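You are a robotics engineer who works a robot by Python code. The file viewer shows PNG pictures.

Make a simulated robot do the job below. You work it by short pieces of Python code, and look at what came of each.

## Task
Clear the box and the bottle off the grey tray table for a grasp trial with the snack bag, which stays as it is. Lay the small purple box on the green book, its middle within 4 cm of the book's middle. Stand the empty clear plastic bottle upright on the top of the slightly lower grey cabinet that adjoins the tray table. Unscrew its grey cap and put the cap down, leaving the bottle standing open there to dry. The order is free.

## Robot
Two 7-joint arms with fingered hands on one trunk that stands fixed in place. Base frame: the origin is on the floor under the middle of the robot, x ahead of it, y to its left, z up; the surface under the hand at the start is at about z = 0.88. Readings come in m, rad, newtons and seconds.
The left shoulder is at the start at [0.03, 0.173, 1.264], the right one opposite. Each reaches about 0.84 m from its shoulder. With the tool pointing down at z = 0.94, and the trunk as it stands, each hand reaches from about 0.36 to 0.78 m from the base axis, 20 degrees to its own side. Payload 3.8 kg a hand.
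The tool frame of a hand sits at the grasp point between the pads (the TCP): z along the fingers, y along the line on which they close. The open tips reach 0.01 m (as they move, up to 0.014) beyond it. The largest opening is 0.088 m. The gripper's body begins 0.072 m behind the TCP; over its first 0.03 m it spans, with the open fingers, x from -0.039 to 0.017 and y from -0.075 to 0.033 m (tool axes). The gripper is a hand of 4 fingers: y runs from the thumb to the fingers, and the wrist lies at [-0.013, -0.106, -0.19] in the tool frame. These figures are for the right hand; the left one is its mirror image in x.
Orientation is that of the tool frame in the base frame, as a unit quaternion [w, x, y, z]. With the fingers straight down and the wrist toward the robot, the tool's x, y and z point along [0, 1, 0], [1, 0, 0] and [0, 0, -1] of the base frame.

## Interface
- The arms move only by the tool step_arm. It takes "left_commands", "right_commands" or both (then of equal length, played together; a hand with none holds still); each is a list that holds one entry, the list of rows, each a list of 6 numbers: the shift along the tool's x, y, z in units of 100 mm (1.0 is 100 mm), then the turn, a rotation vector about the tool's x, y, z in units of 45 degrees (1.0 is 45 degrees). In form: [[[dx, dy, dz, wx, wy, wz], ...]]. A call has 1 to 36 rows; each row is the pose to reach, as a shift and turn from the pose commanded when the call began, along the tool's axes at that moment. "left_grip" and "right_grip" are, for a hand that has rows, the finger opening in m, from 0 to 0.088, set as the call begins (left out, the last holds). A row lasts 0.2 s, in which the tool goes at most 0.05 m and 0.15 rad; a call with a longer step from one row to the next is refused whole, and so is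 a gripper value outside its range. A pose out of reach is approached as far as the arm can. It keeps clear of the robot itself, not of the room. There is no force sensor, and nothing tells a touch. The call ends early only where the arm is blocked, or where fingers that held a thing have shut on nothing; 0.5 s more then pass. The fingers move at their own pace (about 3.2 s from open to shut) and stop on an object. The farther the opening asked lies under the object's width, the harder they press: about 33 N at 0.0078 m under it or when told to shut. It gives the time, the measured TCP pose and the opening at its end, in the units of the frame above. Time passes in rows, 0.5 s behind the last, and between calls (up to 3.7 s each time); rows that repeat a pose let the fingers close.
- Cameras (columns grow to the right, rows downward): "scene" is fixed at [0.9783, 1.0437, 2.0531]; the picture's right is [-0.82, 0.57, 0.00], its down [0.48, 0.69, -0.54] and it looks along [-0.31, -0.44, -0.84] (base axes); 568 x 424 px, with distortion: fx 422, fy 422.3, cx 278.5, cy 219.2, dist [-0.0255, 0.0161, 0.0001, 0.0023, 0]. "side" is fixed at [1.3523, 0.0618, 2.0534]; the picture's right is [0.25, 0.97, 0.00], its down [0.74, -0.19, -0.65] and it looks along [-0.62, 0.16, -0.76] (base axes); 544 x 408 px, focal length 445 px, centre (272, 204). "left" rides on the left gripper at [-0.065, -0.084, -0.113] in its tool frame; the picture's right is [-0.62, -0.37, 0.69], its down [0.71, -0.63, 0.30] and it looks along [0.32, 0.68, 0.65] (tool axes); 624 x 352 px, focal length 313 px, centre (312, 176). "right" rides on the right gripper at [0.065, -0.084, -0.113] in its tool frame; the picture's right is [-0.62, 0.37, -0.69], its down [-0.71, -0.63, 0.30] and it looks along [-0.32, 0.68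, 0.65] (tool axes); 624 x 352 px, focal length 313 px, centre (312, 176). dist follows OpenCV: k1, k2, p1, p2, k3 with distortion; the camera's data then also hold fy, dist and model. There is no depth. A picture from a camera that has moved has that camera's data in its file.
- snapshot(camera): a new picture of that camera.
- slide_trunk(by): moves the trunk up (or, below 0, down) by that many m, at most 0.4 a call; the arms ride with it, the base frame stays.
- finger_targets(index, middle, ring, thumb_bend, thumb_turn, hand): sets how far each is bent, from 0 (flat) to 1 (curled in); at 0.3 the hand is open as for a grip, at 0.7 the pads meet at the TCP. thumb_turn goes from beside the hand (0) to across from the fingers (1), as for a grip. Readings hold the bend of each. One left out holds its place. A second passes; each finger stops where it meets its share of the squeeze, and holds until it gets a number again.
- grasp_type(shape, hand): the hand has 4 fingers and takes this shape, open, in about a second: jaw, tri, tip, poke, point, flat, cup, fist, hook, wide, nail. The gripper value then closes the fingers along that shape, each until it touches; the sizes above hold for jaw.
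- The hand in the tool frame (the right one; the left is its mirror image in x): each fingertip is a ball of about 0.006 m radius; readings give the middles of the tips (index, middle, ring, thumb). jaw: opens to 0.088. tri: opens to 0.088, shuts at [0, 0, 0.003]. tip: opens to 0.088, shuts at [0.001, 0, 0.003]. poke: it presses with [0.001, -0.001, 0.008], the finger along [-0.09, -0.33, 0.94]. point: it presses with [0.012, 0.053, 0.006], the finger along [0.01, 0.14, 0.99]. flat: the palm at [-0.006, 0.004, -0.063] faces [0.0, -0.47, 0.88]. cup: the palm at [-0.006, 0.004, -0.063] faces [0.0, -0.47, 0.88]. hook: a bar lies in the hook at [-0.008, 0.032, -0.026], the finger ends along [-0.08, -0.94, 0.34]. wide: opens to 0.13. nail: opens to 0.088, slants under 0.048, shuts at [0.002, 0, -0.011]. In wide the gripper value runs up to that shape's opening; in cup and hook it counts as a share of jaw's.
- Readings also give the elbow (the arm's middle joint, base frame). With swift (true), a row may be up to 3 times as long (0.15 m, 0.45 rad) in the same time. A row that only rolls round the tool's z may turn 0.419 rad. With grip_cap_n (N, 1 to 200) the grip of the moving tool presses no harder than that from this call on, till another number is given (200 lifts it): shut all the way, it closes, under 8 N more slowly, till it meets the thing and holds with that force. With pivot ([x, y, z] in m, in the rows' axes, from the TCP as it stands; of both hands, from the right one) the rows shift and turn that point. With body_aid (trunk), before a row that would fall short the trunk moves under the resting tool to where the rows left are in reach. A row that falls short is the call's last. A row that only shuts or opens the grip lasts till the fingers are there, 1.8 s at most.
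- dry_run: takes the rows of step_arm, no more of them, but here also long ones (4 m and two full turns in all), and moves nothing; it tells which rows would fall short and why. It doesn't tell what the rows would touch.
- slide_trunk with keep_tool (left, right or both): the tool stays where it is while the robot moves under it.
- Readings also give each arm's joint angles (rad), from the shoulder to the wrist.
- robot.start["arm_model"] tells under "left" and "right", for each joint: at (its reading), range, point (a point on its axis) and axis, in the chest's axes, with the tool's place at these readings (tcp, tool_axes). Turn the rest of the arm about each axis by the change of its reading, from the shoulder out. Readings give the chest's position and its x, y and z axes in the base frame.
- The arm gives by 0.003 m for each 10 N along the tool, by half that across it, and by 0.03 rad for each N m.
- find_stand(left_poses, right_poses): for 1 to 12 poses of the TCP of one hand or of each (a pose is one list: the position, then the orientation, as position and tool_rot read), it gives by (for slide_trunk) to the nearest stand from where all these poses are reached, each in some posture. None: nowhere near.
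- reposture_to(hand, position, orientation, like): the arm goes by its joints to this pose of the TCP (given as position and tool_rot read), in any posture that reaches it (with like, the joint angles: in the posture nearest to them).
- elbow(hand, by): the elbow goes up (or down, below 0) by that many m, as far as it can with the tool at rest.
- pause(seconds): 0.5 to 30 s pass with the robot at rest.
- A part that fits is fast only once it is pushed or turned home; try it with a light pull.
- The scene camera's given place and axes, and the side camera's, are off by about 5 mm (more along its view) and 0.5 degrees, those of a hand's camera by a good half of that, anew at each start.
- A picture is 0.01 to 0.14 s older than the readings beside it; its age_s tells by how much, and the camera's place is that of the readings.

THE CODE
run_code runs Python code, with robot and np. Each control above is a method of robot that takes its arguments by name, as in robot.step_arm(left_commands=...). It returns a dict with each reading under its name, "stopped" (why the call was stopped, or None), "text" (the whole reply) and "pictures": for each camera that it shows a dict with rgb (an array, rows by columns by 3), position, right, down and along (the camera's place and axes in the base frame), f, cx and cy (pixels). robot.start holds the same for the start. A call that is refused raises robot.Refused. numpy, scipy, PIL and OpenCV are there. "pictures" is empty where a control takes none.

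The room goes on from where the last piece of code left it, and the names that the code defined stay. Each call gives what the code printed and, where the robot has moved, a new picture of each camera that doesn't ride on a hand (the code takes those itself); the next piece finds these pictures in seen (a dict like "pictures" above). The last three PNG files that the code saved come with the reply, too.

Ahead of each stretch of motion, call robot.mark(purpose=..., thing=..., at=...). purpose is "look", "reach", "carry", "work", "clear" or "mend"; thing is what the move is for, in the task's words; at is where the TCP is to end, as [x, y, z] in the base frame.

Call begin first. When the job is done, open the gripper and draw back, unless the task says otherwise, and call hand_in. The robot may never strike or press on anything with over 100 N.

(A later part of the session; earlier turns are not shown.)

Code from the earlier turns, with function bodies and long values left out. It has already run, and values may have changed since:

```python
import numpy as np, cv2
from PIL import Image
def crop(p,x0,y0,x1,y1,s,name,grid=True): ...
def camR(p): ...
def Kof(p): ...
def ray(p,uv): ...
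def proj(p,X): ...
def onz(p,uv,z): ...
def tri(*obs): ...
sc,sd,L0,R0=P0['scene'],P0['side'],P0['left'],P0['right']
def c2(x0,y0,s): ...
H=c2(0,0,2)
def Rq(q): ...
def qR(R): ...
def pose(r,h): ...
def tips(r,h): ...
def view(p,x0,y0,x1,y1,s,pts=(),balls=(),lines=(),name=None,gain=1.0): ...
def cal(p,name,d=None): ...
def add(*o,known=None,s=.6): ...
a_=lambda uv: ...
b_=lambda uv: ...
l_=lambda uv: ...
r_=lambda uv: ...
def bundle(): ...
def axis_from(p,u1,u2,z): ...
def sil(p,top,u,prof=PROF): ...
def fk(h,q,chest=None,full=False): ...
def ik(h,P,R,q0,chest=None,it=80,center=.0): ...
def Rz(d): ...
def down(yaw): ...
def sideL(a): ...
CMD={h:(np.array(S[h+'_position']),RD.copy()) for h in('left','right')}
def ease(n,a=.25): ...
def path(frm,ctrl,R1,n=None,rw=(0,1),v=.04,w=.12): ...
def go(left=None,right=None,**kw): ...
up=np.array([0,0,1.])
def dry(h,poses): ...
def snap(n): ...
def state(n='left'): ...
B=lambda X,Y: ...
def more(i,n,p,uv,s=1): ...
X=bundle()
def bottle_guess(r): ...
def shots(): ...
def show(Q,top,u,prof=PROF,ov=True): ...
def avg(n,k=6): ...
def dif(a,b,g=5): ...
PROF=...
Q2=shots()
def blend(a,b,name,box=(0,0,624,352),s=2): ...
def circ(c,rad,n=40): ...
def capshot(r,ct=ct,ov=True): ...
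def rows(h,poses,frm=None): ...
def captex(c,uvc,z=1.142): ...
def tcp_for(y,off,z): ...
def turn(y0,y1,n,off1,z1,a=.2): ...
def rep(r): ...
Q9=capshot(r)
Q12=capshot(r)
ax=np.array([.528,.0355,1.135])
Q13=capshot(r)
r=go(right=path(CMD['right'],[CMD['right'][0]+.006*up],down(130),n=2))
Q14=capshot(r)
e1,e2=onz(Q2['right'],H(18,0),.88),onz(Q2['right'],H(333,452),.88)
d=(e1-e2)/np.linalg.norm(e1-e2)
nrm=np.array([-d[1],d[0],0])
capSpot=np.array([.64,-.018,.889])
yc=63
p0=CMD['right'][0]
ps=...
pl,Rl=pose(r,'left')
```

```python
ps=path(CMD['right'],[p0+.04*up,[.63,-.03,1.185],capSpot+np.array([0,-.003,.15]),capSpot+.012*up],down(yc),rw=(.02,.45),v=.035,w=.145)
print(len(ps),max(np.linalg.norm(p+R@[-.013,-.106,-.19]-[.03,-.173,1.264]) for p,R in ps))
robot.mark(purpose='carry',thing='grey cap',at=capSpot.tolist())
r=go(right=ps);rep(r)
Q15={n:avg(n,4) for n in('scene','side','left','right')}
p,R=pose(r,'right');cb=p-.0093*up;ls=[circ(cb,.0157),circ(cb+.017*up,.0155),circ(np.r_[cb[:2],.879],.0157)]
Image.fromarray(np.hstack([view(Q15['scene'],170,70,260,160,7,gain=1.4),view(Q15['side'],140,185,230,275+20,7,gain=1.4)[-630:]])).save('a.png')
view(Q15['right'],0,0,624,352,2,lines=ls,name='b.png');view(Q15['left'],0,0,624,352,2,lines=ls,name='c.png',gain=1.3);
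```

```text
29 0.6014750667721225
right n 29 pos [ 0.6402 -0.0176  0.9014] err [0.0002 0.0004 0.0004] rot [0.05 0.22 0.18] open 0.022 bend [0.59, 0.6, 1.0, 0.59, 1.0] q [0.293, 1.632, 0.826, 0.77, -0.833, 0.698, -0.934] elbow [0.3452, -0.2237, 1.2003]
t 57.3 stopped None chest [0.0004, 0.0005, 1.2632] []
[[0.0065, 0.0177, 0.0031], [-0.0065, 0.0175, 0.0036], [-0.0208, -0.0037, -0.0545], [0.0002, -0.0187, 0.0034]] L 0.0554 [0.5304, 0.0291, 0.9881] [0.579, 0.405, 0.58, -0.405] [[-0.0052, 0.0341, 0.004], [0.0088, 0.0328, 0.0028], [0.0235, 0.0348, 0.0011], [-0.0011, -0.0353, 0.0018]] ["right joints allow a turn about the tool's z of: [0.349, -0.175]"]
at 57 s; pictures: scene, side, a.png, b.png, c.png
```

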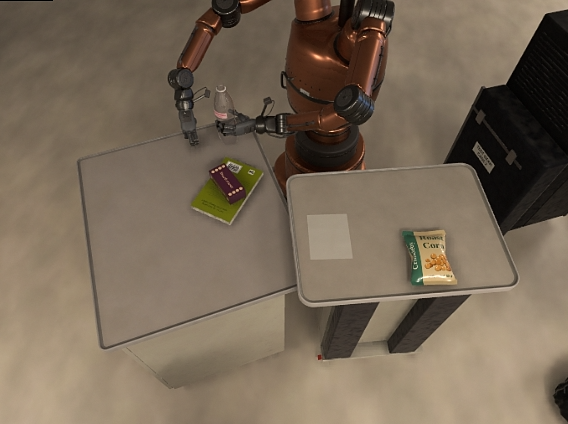

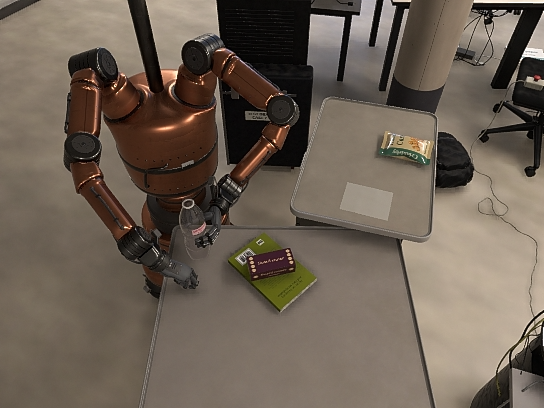

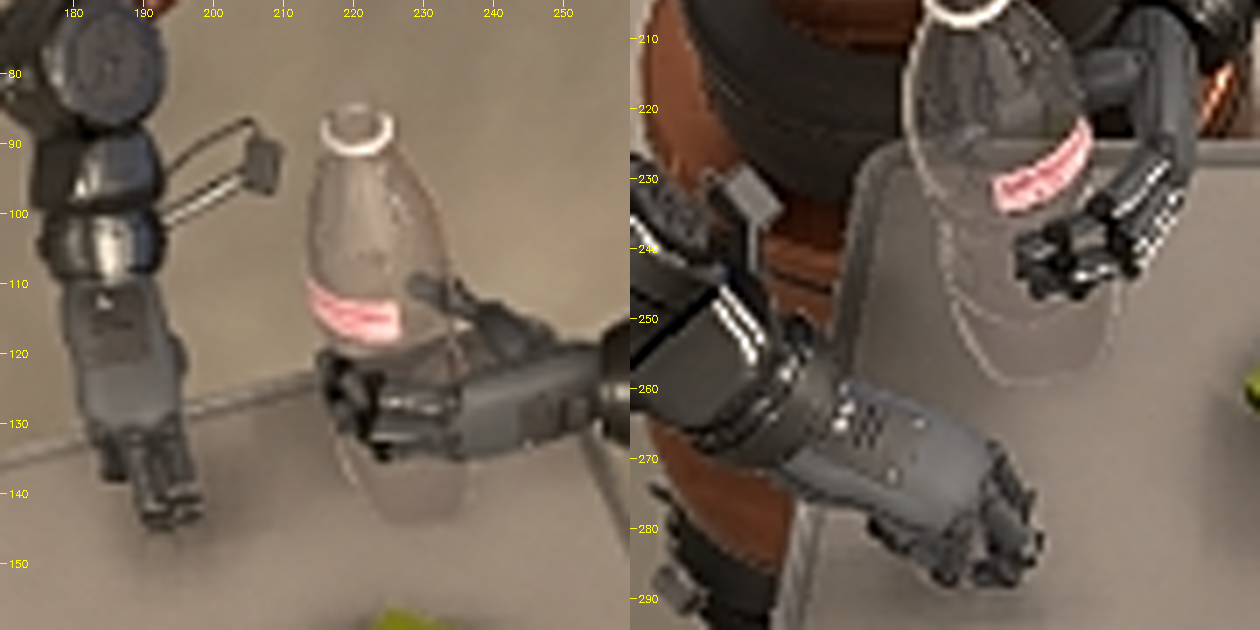

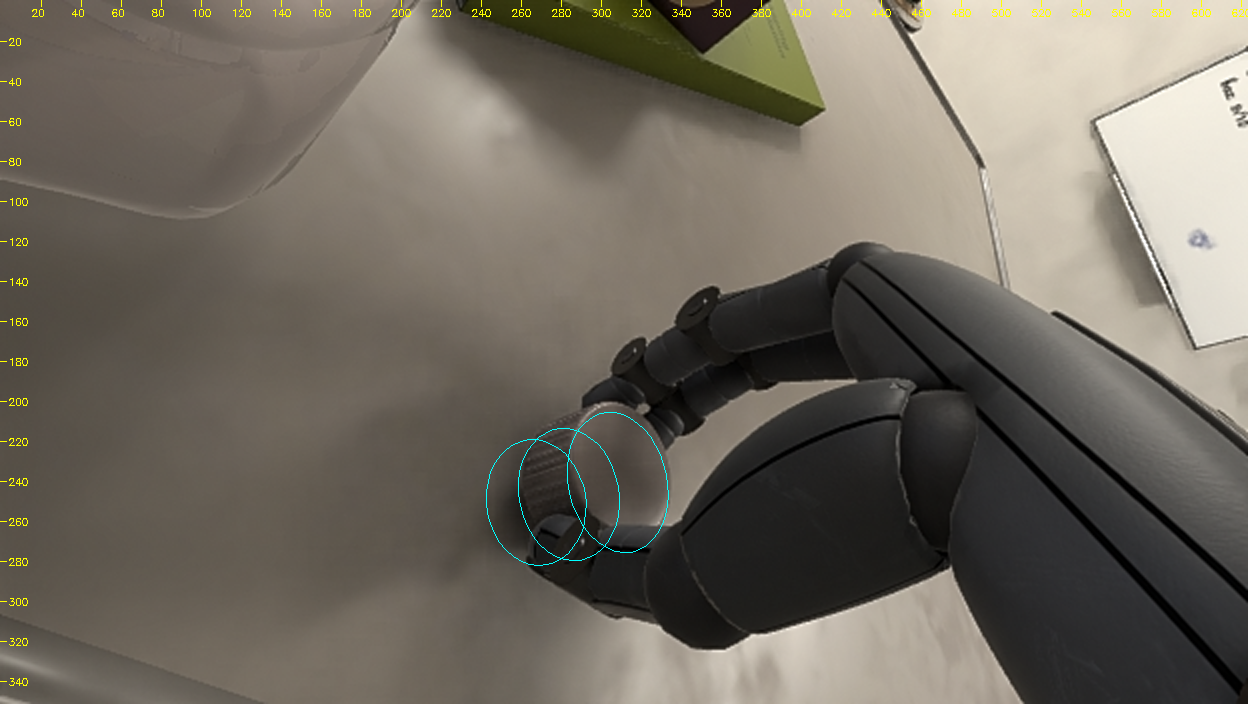

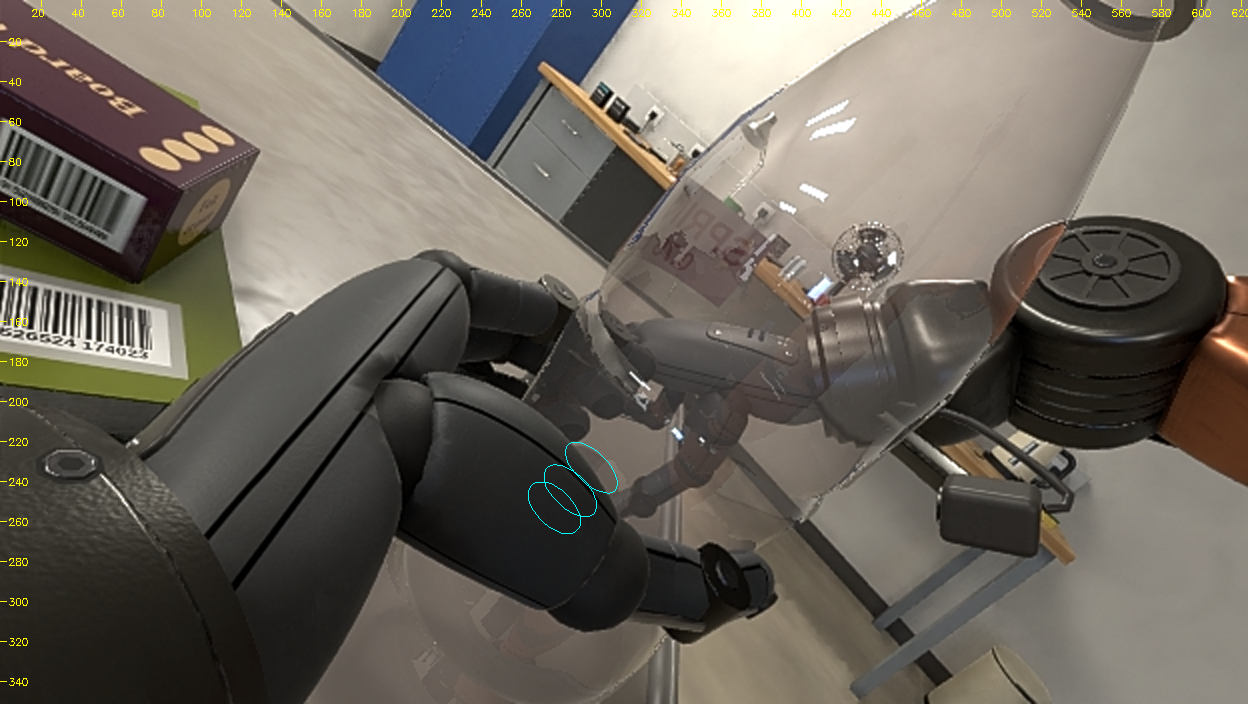

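```python
c=Q15['right']
def zat(c,uv,xy):
    o,d=ray(c,uv);t=((np.array(xy)-o[:2])@d[:2])/(d[:2]@d[:2]);return o+t*d
print(zat(c,H(825,109),X[3][:2]),zat(c,H(800,126),X[3][:2]))
capSpot[2]=.8885
r=go(right=path(CMD['right'],[capSpot],down(yc),n=4));rep(r)
Q16={n:avg(n,4) for n in('right',)}
Image.fromarray(np.hstack([view(q['right'],215,165,365,315,4,gain=1.8) for q in(Q15,Q16)])).save('c.png')
```

```text
[0.7886 0.2315 0.9006] [0.7892 0.231  0.8843]
right n 4 pos [ 0.6407 -0.0188  0.89  ] err [ 0.0007 -0.0008  0.0015] rot [0.   0.   0.04] open 0.0221 bend [0.6, 0.6, 1.0, 0.59, 1.0] q [0.286, 1.667, 0.834, 0.719, -0.826, 0.707, -0.97] elbow [0.3417, -0.2154, 1.1903]
t 58.4 stopped None chest [-0.0001, 0.0004, 1.2632] []
[[0.0071, 0.0176, 0.0022], [-0.0072, 0.0171, 0.0029], [-0.0208, -0.0037, -0.0545], [0.0002, -0.0187, 0.0034]] L 0.0554 [0.53, 0.029, 0.9882] [0.579, 0.405, 0.58, -0.405] [[-0.0052, 0.0341, 0.004], [0.0088, 0.0328, 0.0028], [0.0235, 0.0348, 0.0011], [-0.0004, -0.0346, 0.0018]] ["right joints allow a turn about the tool's z of: [0.349, -0.175]"]
at 58 s; pictures: scene, side, c.png
```

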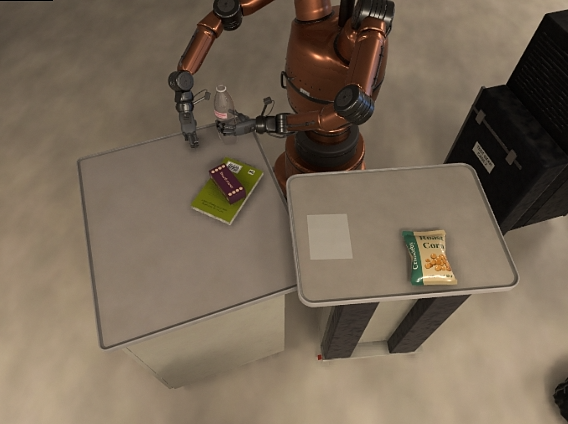

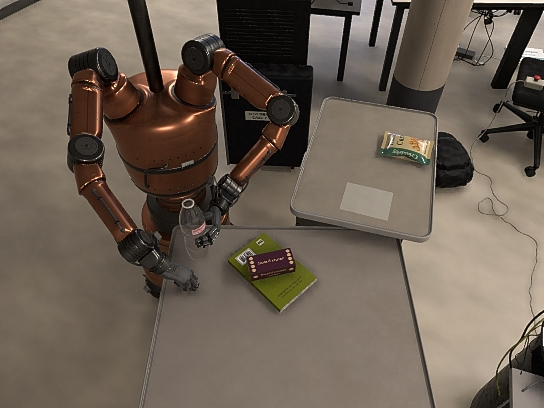

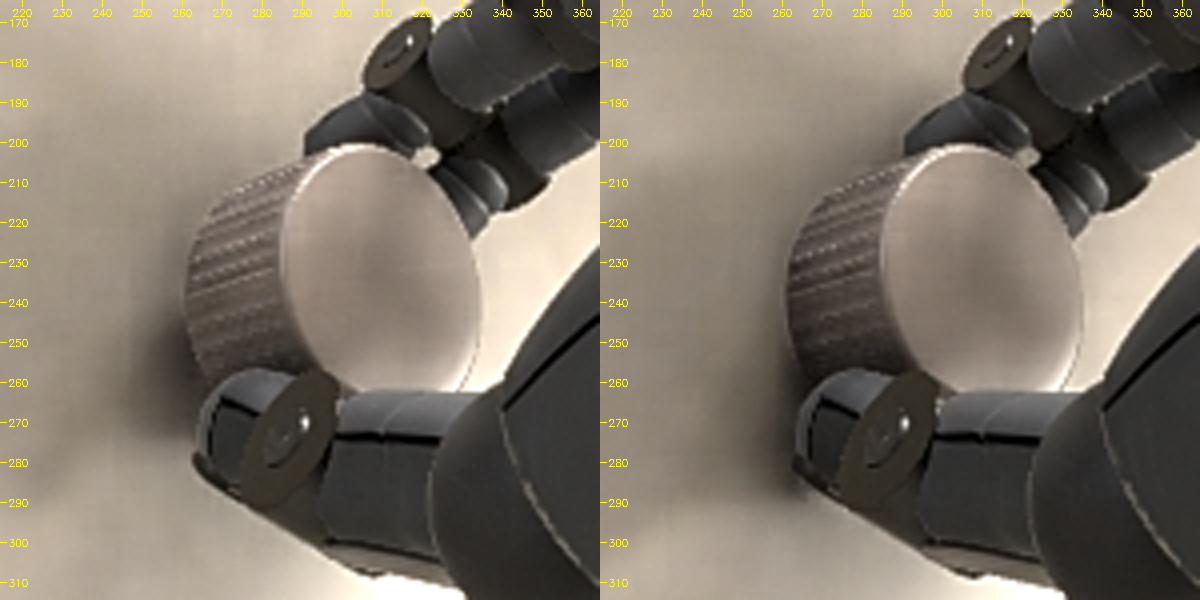

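```python
endR=np.array([.58,-.15,1.04])
robot.mark(purpose='clear',thing='grey cap',at=endR.tolist())
r=go(right=[CMD['right']],right_grip=.05)
psR=path(CMD['right'],[capSpot+.08*up,endR],down(45),rw=(.25,1))
r=go(right=psR,left=[CMD['left']],left_grip=.088);rep(r)
Q17={n:avg(n,3) for n in('scene','side','left','right')}
Image.fromarray(np.hstack([view(Q17['scene'],170,70,260,170,7,gain=1.4),view(Q17['side'],150,195,240,295,7,gain=1.4)])).save('a.png')
blend(Q15['left'],Q17['left'],'b.png');view(Q17['right'],0,0,624,352,2,name='c.png');
```

```text
right n 1 pos [ 0.6407 -0.0189  0.8899] err [ 0.0007 -0.0009  0.0014] rot [0.   0.   0.04] open 0.0465 bend [0.48, 0.5, 0.96, 0.49, 1.0] q [0.288, 1.665, 0.834, 0.721, -0.826, 0.705, -0.97] elbow [0.3417, -0.2154, 1.1903]
t 59.9 stopped None chest [0.0, 0.0005, 1.2632] []
left n 7 pos [0.5306 0.0308 0.9877] err [0.0006 0.0008 0.0022] rot [-0.15  0.21  0.04] open 0.0823 bend [0.31, 0.3, 0.3, 0.34, 0.97] q [0.838, 1.548, 0.583, 1.794, -1.134, -0.883, 0.878] elbow [0.2593, 0.3803, 1.1657]
right n 7 pos [ 0.5791 -0.1496  1.0397] err [-0.0009  0.0004 -0.0003] rot [ 0.11 -0.04  0.08] open 0.0507 bend [0.47, 0.47, 0.95, 0.47, 1.0] q [0.599, 0.977, 0.703, 1.574, -0.871, 0.428, -0.389] elbow [0.2757, -0.3583, 1.3646]
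t 61.8 stopped None chest [0.0006, 0.0005, 1.2638] []
[[0.0066, 0.0311, 0.0039], [-0.0068, 0.0306, 0.0039], [-0.0209, -0.0059, -0.0472], [0.0, -0.032, 0.0028]] L 0.0823 [0.5306, 0.0308, 0.9877] [0.579, 0.404, 0.58, -0.407] [[-0.006, 0.0485, 0.0034], [0.009, 0.0502, 0.0026], [0.0226, 0.0512, 0.0001], [-0.0012, -0.0501, 0.0014]] ["left joints allow a turn about the tool's z of: [5.411, -3.665]", "right joints allow a turn about the tool's z of: [0.349, -1.396]"]
at 62 s; pictures: scene, side, a.png, b.png, c.png
```

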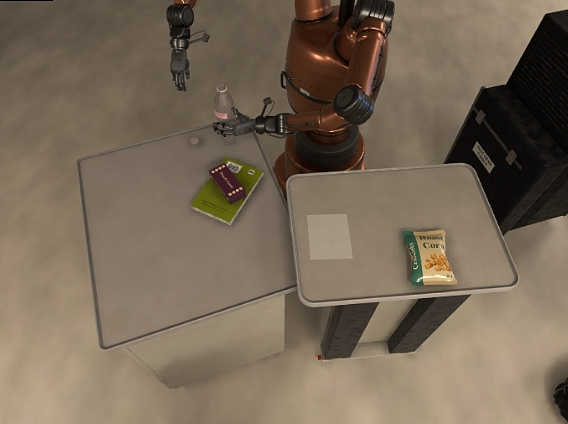

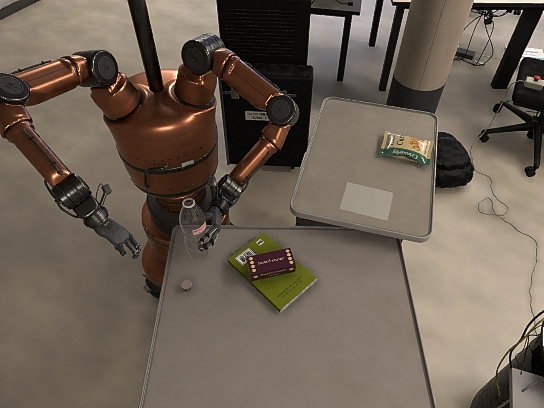

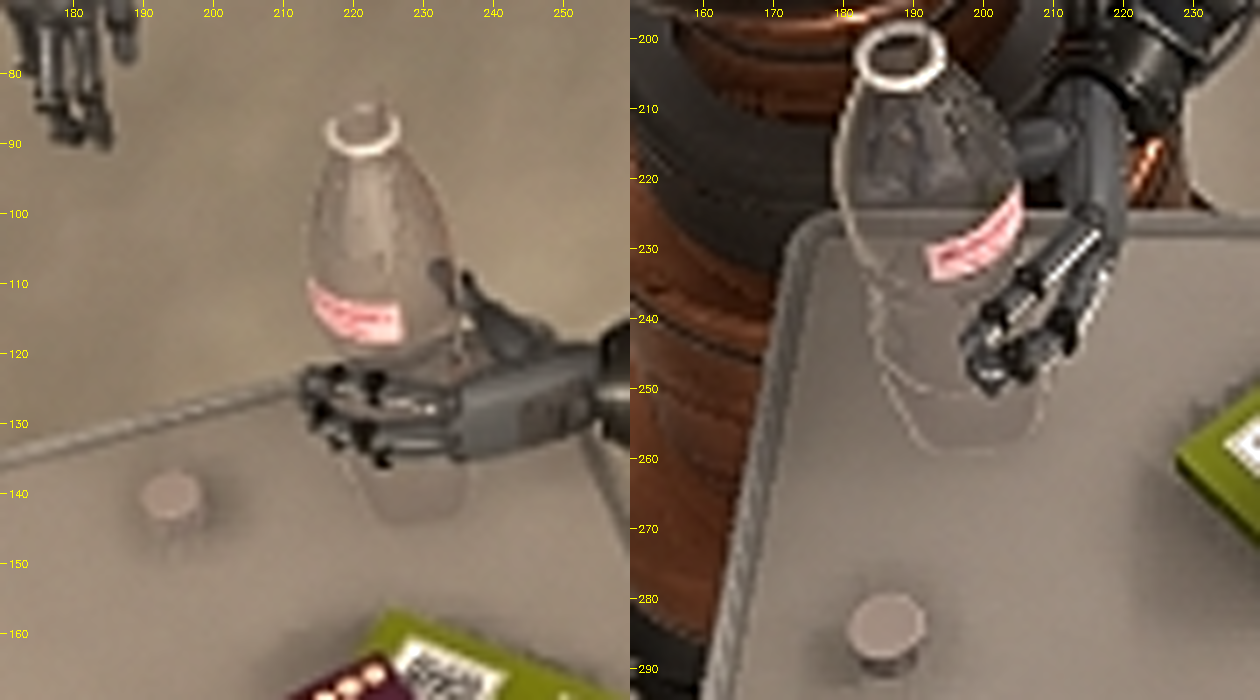

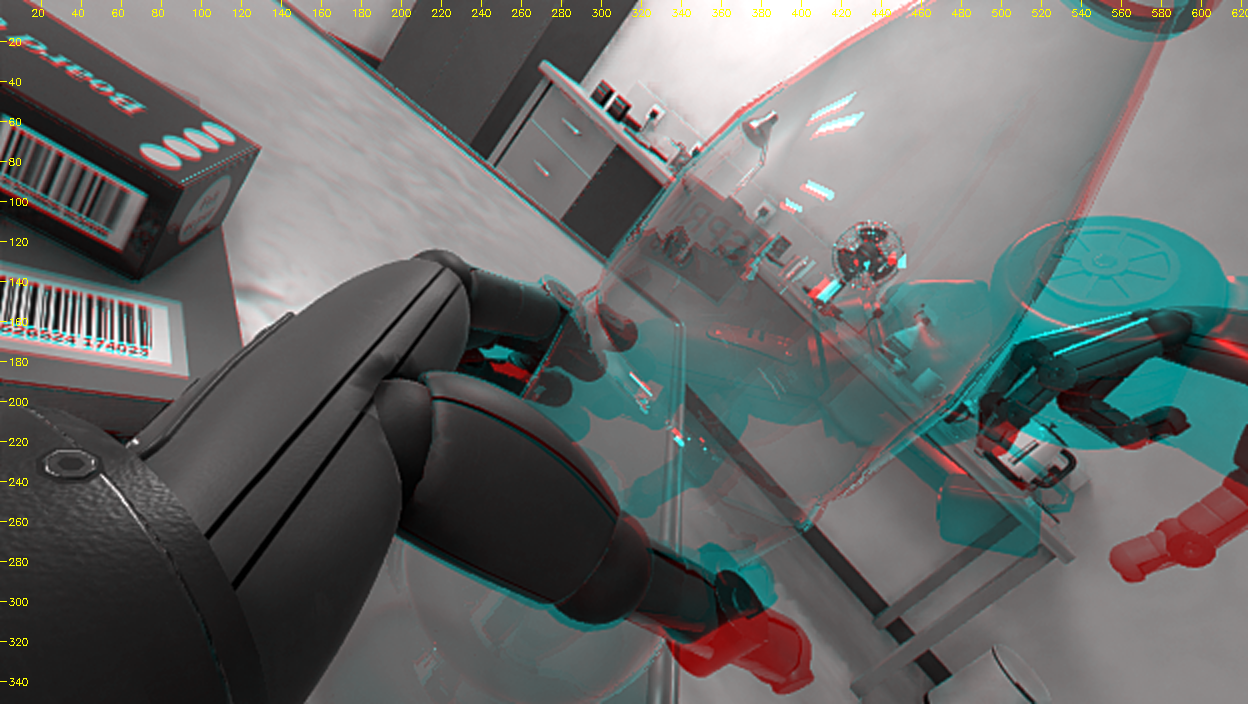

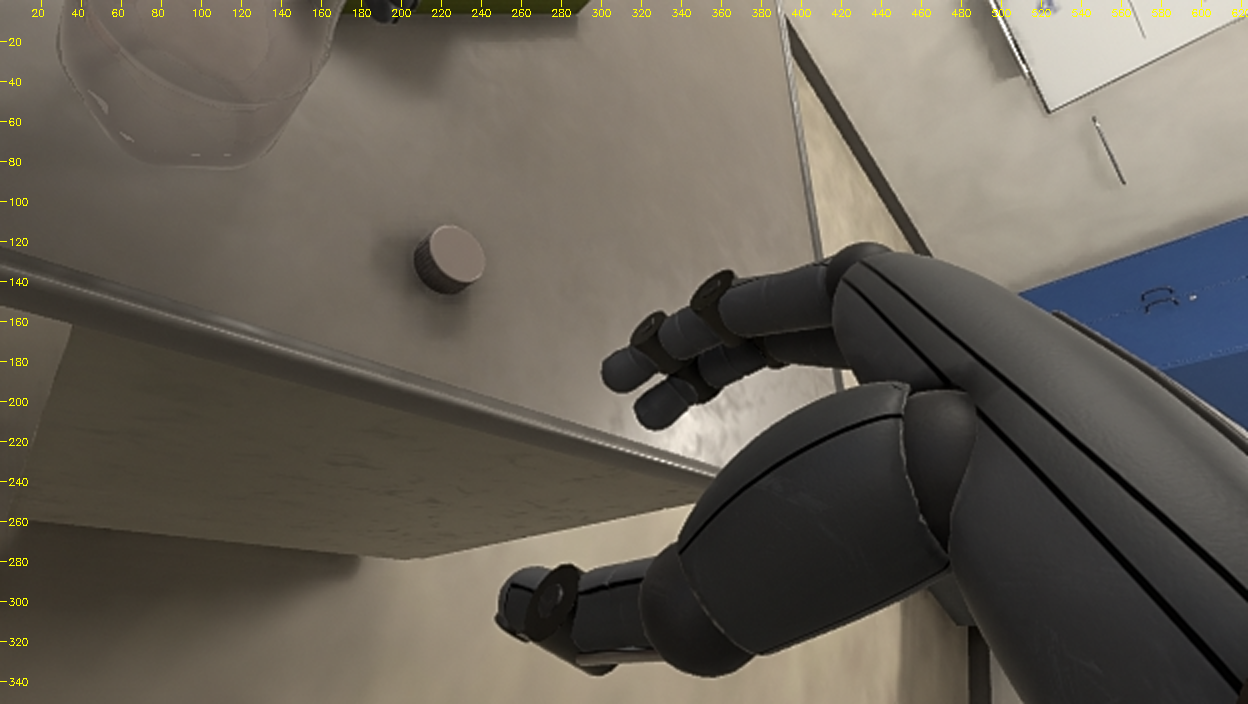

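```python
p,R=CMD['left'];endL=p-R[:,2]*.135+.055*up
psL=path(CMD['left'],[p-R[:,2]*.10,endL],R,v=.028)
dry('left',psL)
robot.mark(purpose='clear',thing='clear plastic bottle',at=endL.tolist())
r=go(left=psL,right=[CMD['right']],right_grip=.088)
Q={n:avg(n,4) for n in('scene','side','left','right')}
def purple(c,box):
    x0,y0,x1,y1=box;im=c['rgb'][y0:y1,x0:x1];m=((im[...,0]>im[...,1]+12)&(im[...,2]>im[...,1]+2)).astype(np.uint8)
    h=cv2.convexHull(cv2.findNonZero(m));M=cv2.moments(h);return (x0+M['m10']/M['m00'],y0+M['m01']/M['m00'])
bc,e=tri((Q['scene'],purple(Q['scene'],(200,155,255,215))),(Q['side'],purple(Q['side'],(240,240,305,290))));print('box',bc,e,'book',X[:4].mean(0),np.linalg.norm((bc-X[:4].mean(0))[:2]))
top=np.array([.528,.038,1.143]);bkl=[np.vstack([X[:4],X[:1]])]
Image.fromarray(np.hstack([view(Q['scene'],170,70,290,230,5,gain=1.3,lines=bkl+sil(Q['scene'],top,up,PROF[2:])),view(Q['side'],165,160,325,320,5,gain=1.3,lines=bkl+sil(Q['side'],top,up,PROF[2:]))])).save('a.png')
view(Q['left'],0,0,624,352,2,name='b.png',gain=1.2);blend(cal(sc,'scene'),Q['scene'],'c.png',(270,140,540,320),3)
```

```text
every row is in reach
left n 7 pos [0.4844 0.1562 1.0411] err [ 0.0006 -0.0007  0.0006] rot [-0.02  0.11  0.04] open 0.0823 bend [0.31, 0.3, 0.3, 0.34, 0.97] q [1.101, 1.218, 0.557, 2.014, -1.372, -0.876, 1.147] elbow [0.1882, 0.4566, 1.251]
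right n 7 pos [ 0.5794 -0.1491  1.0396] err [-0.0006  0.0009 -0.0004] rot [0.15 0.06 0.18] open 0.0801 bend [0.31, 0.3, 0.95, 0.35, 0.97] q [0.599, 0.977, 0.705, 1.573, -0.869, 0.431, -0.391] elbow [0.2778, -0.3595, 1.3614]
t 63.7 stopped None chest [0.0, -0.0, 1.2632] []
box [0.6389 0.2347 0.9064] [array([ 0.5, -1. ]), array([0.6, 1.1])] book [0.652  0.2401 0.8949] 0.014183709338792419
at 66 s; pictures: scene, side, a.png, b.png, c.png
```

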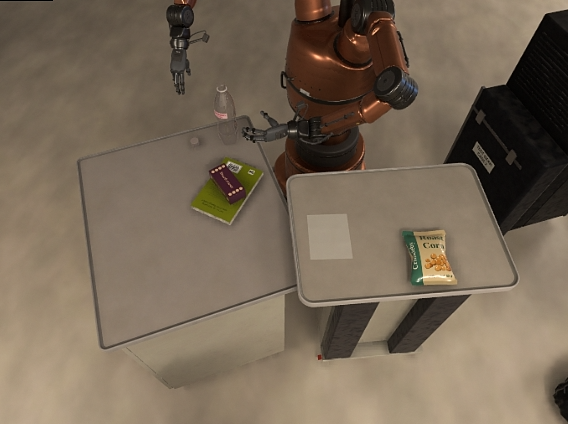

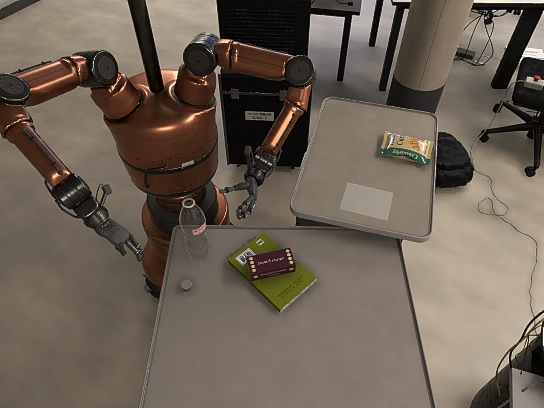

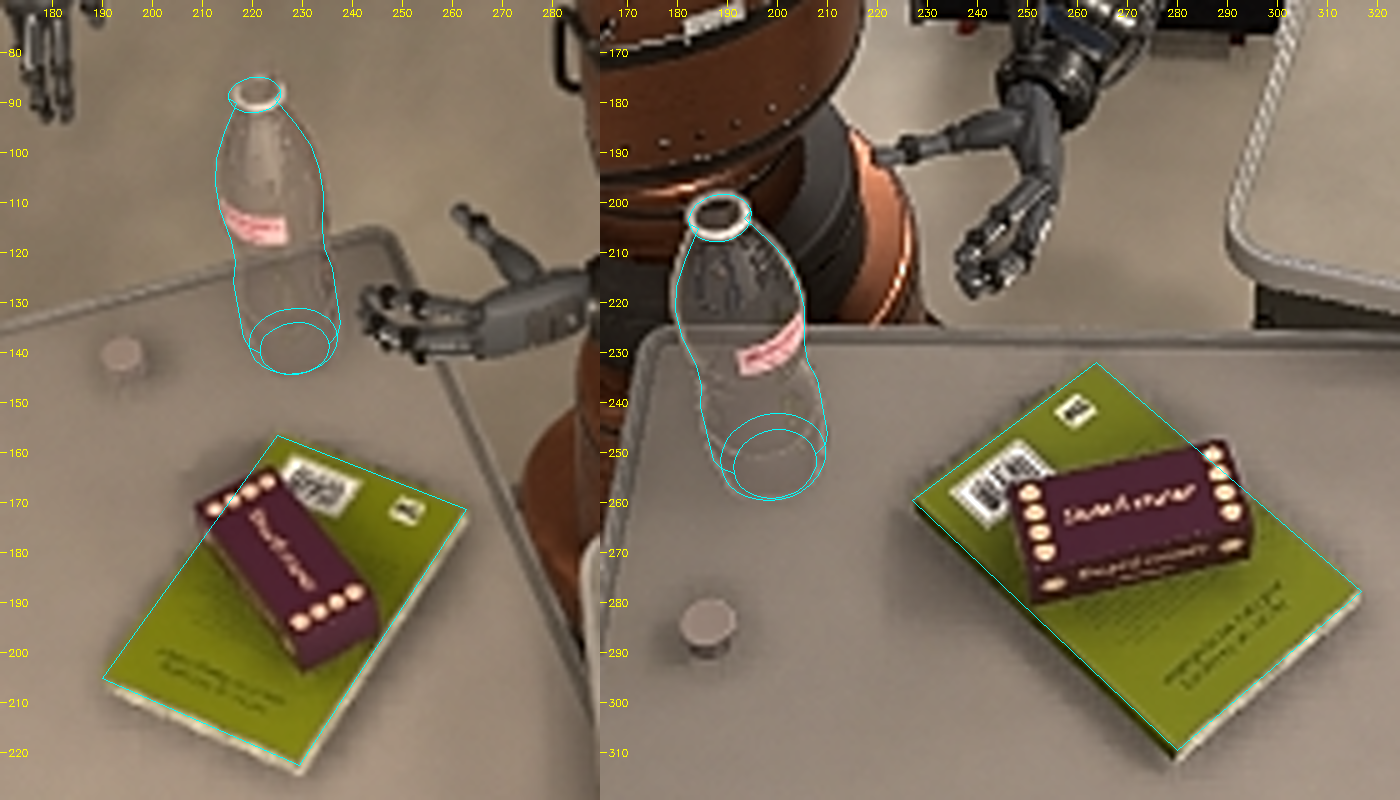

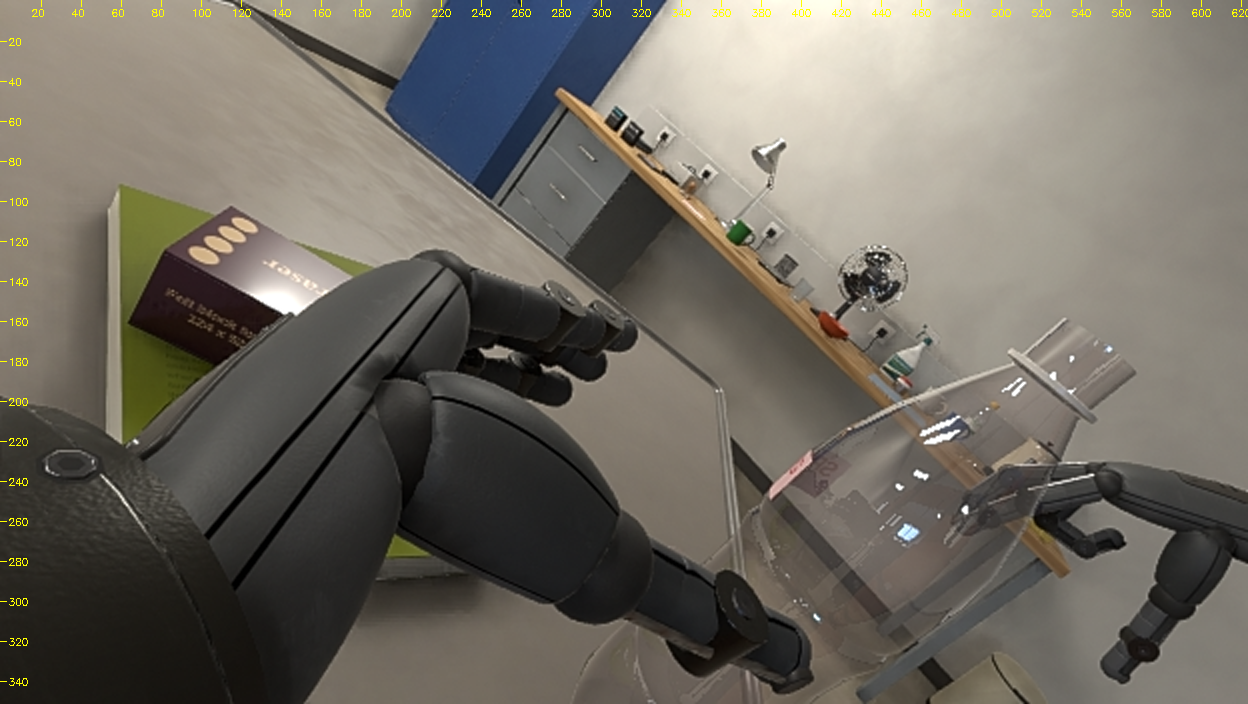

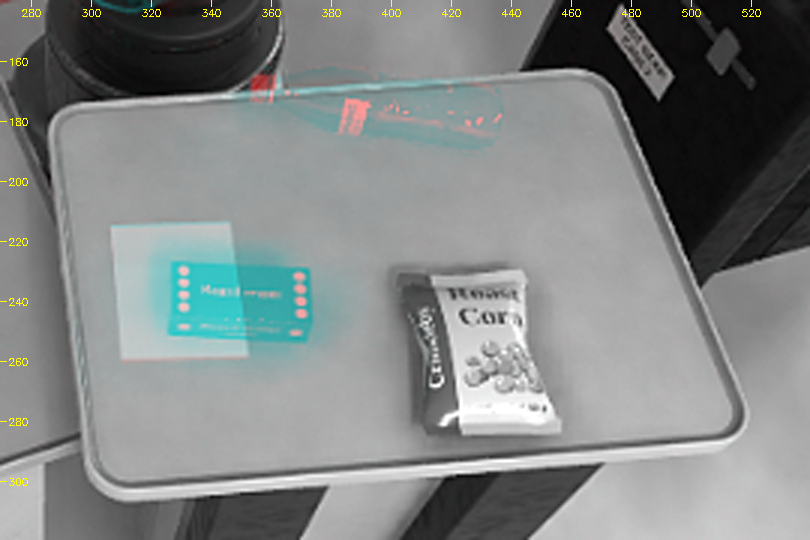

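Request:
hand_in()

```text
Handed in.
```

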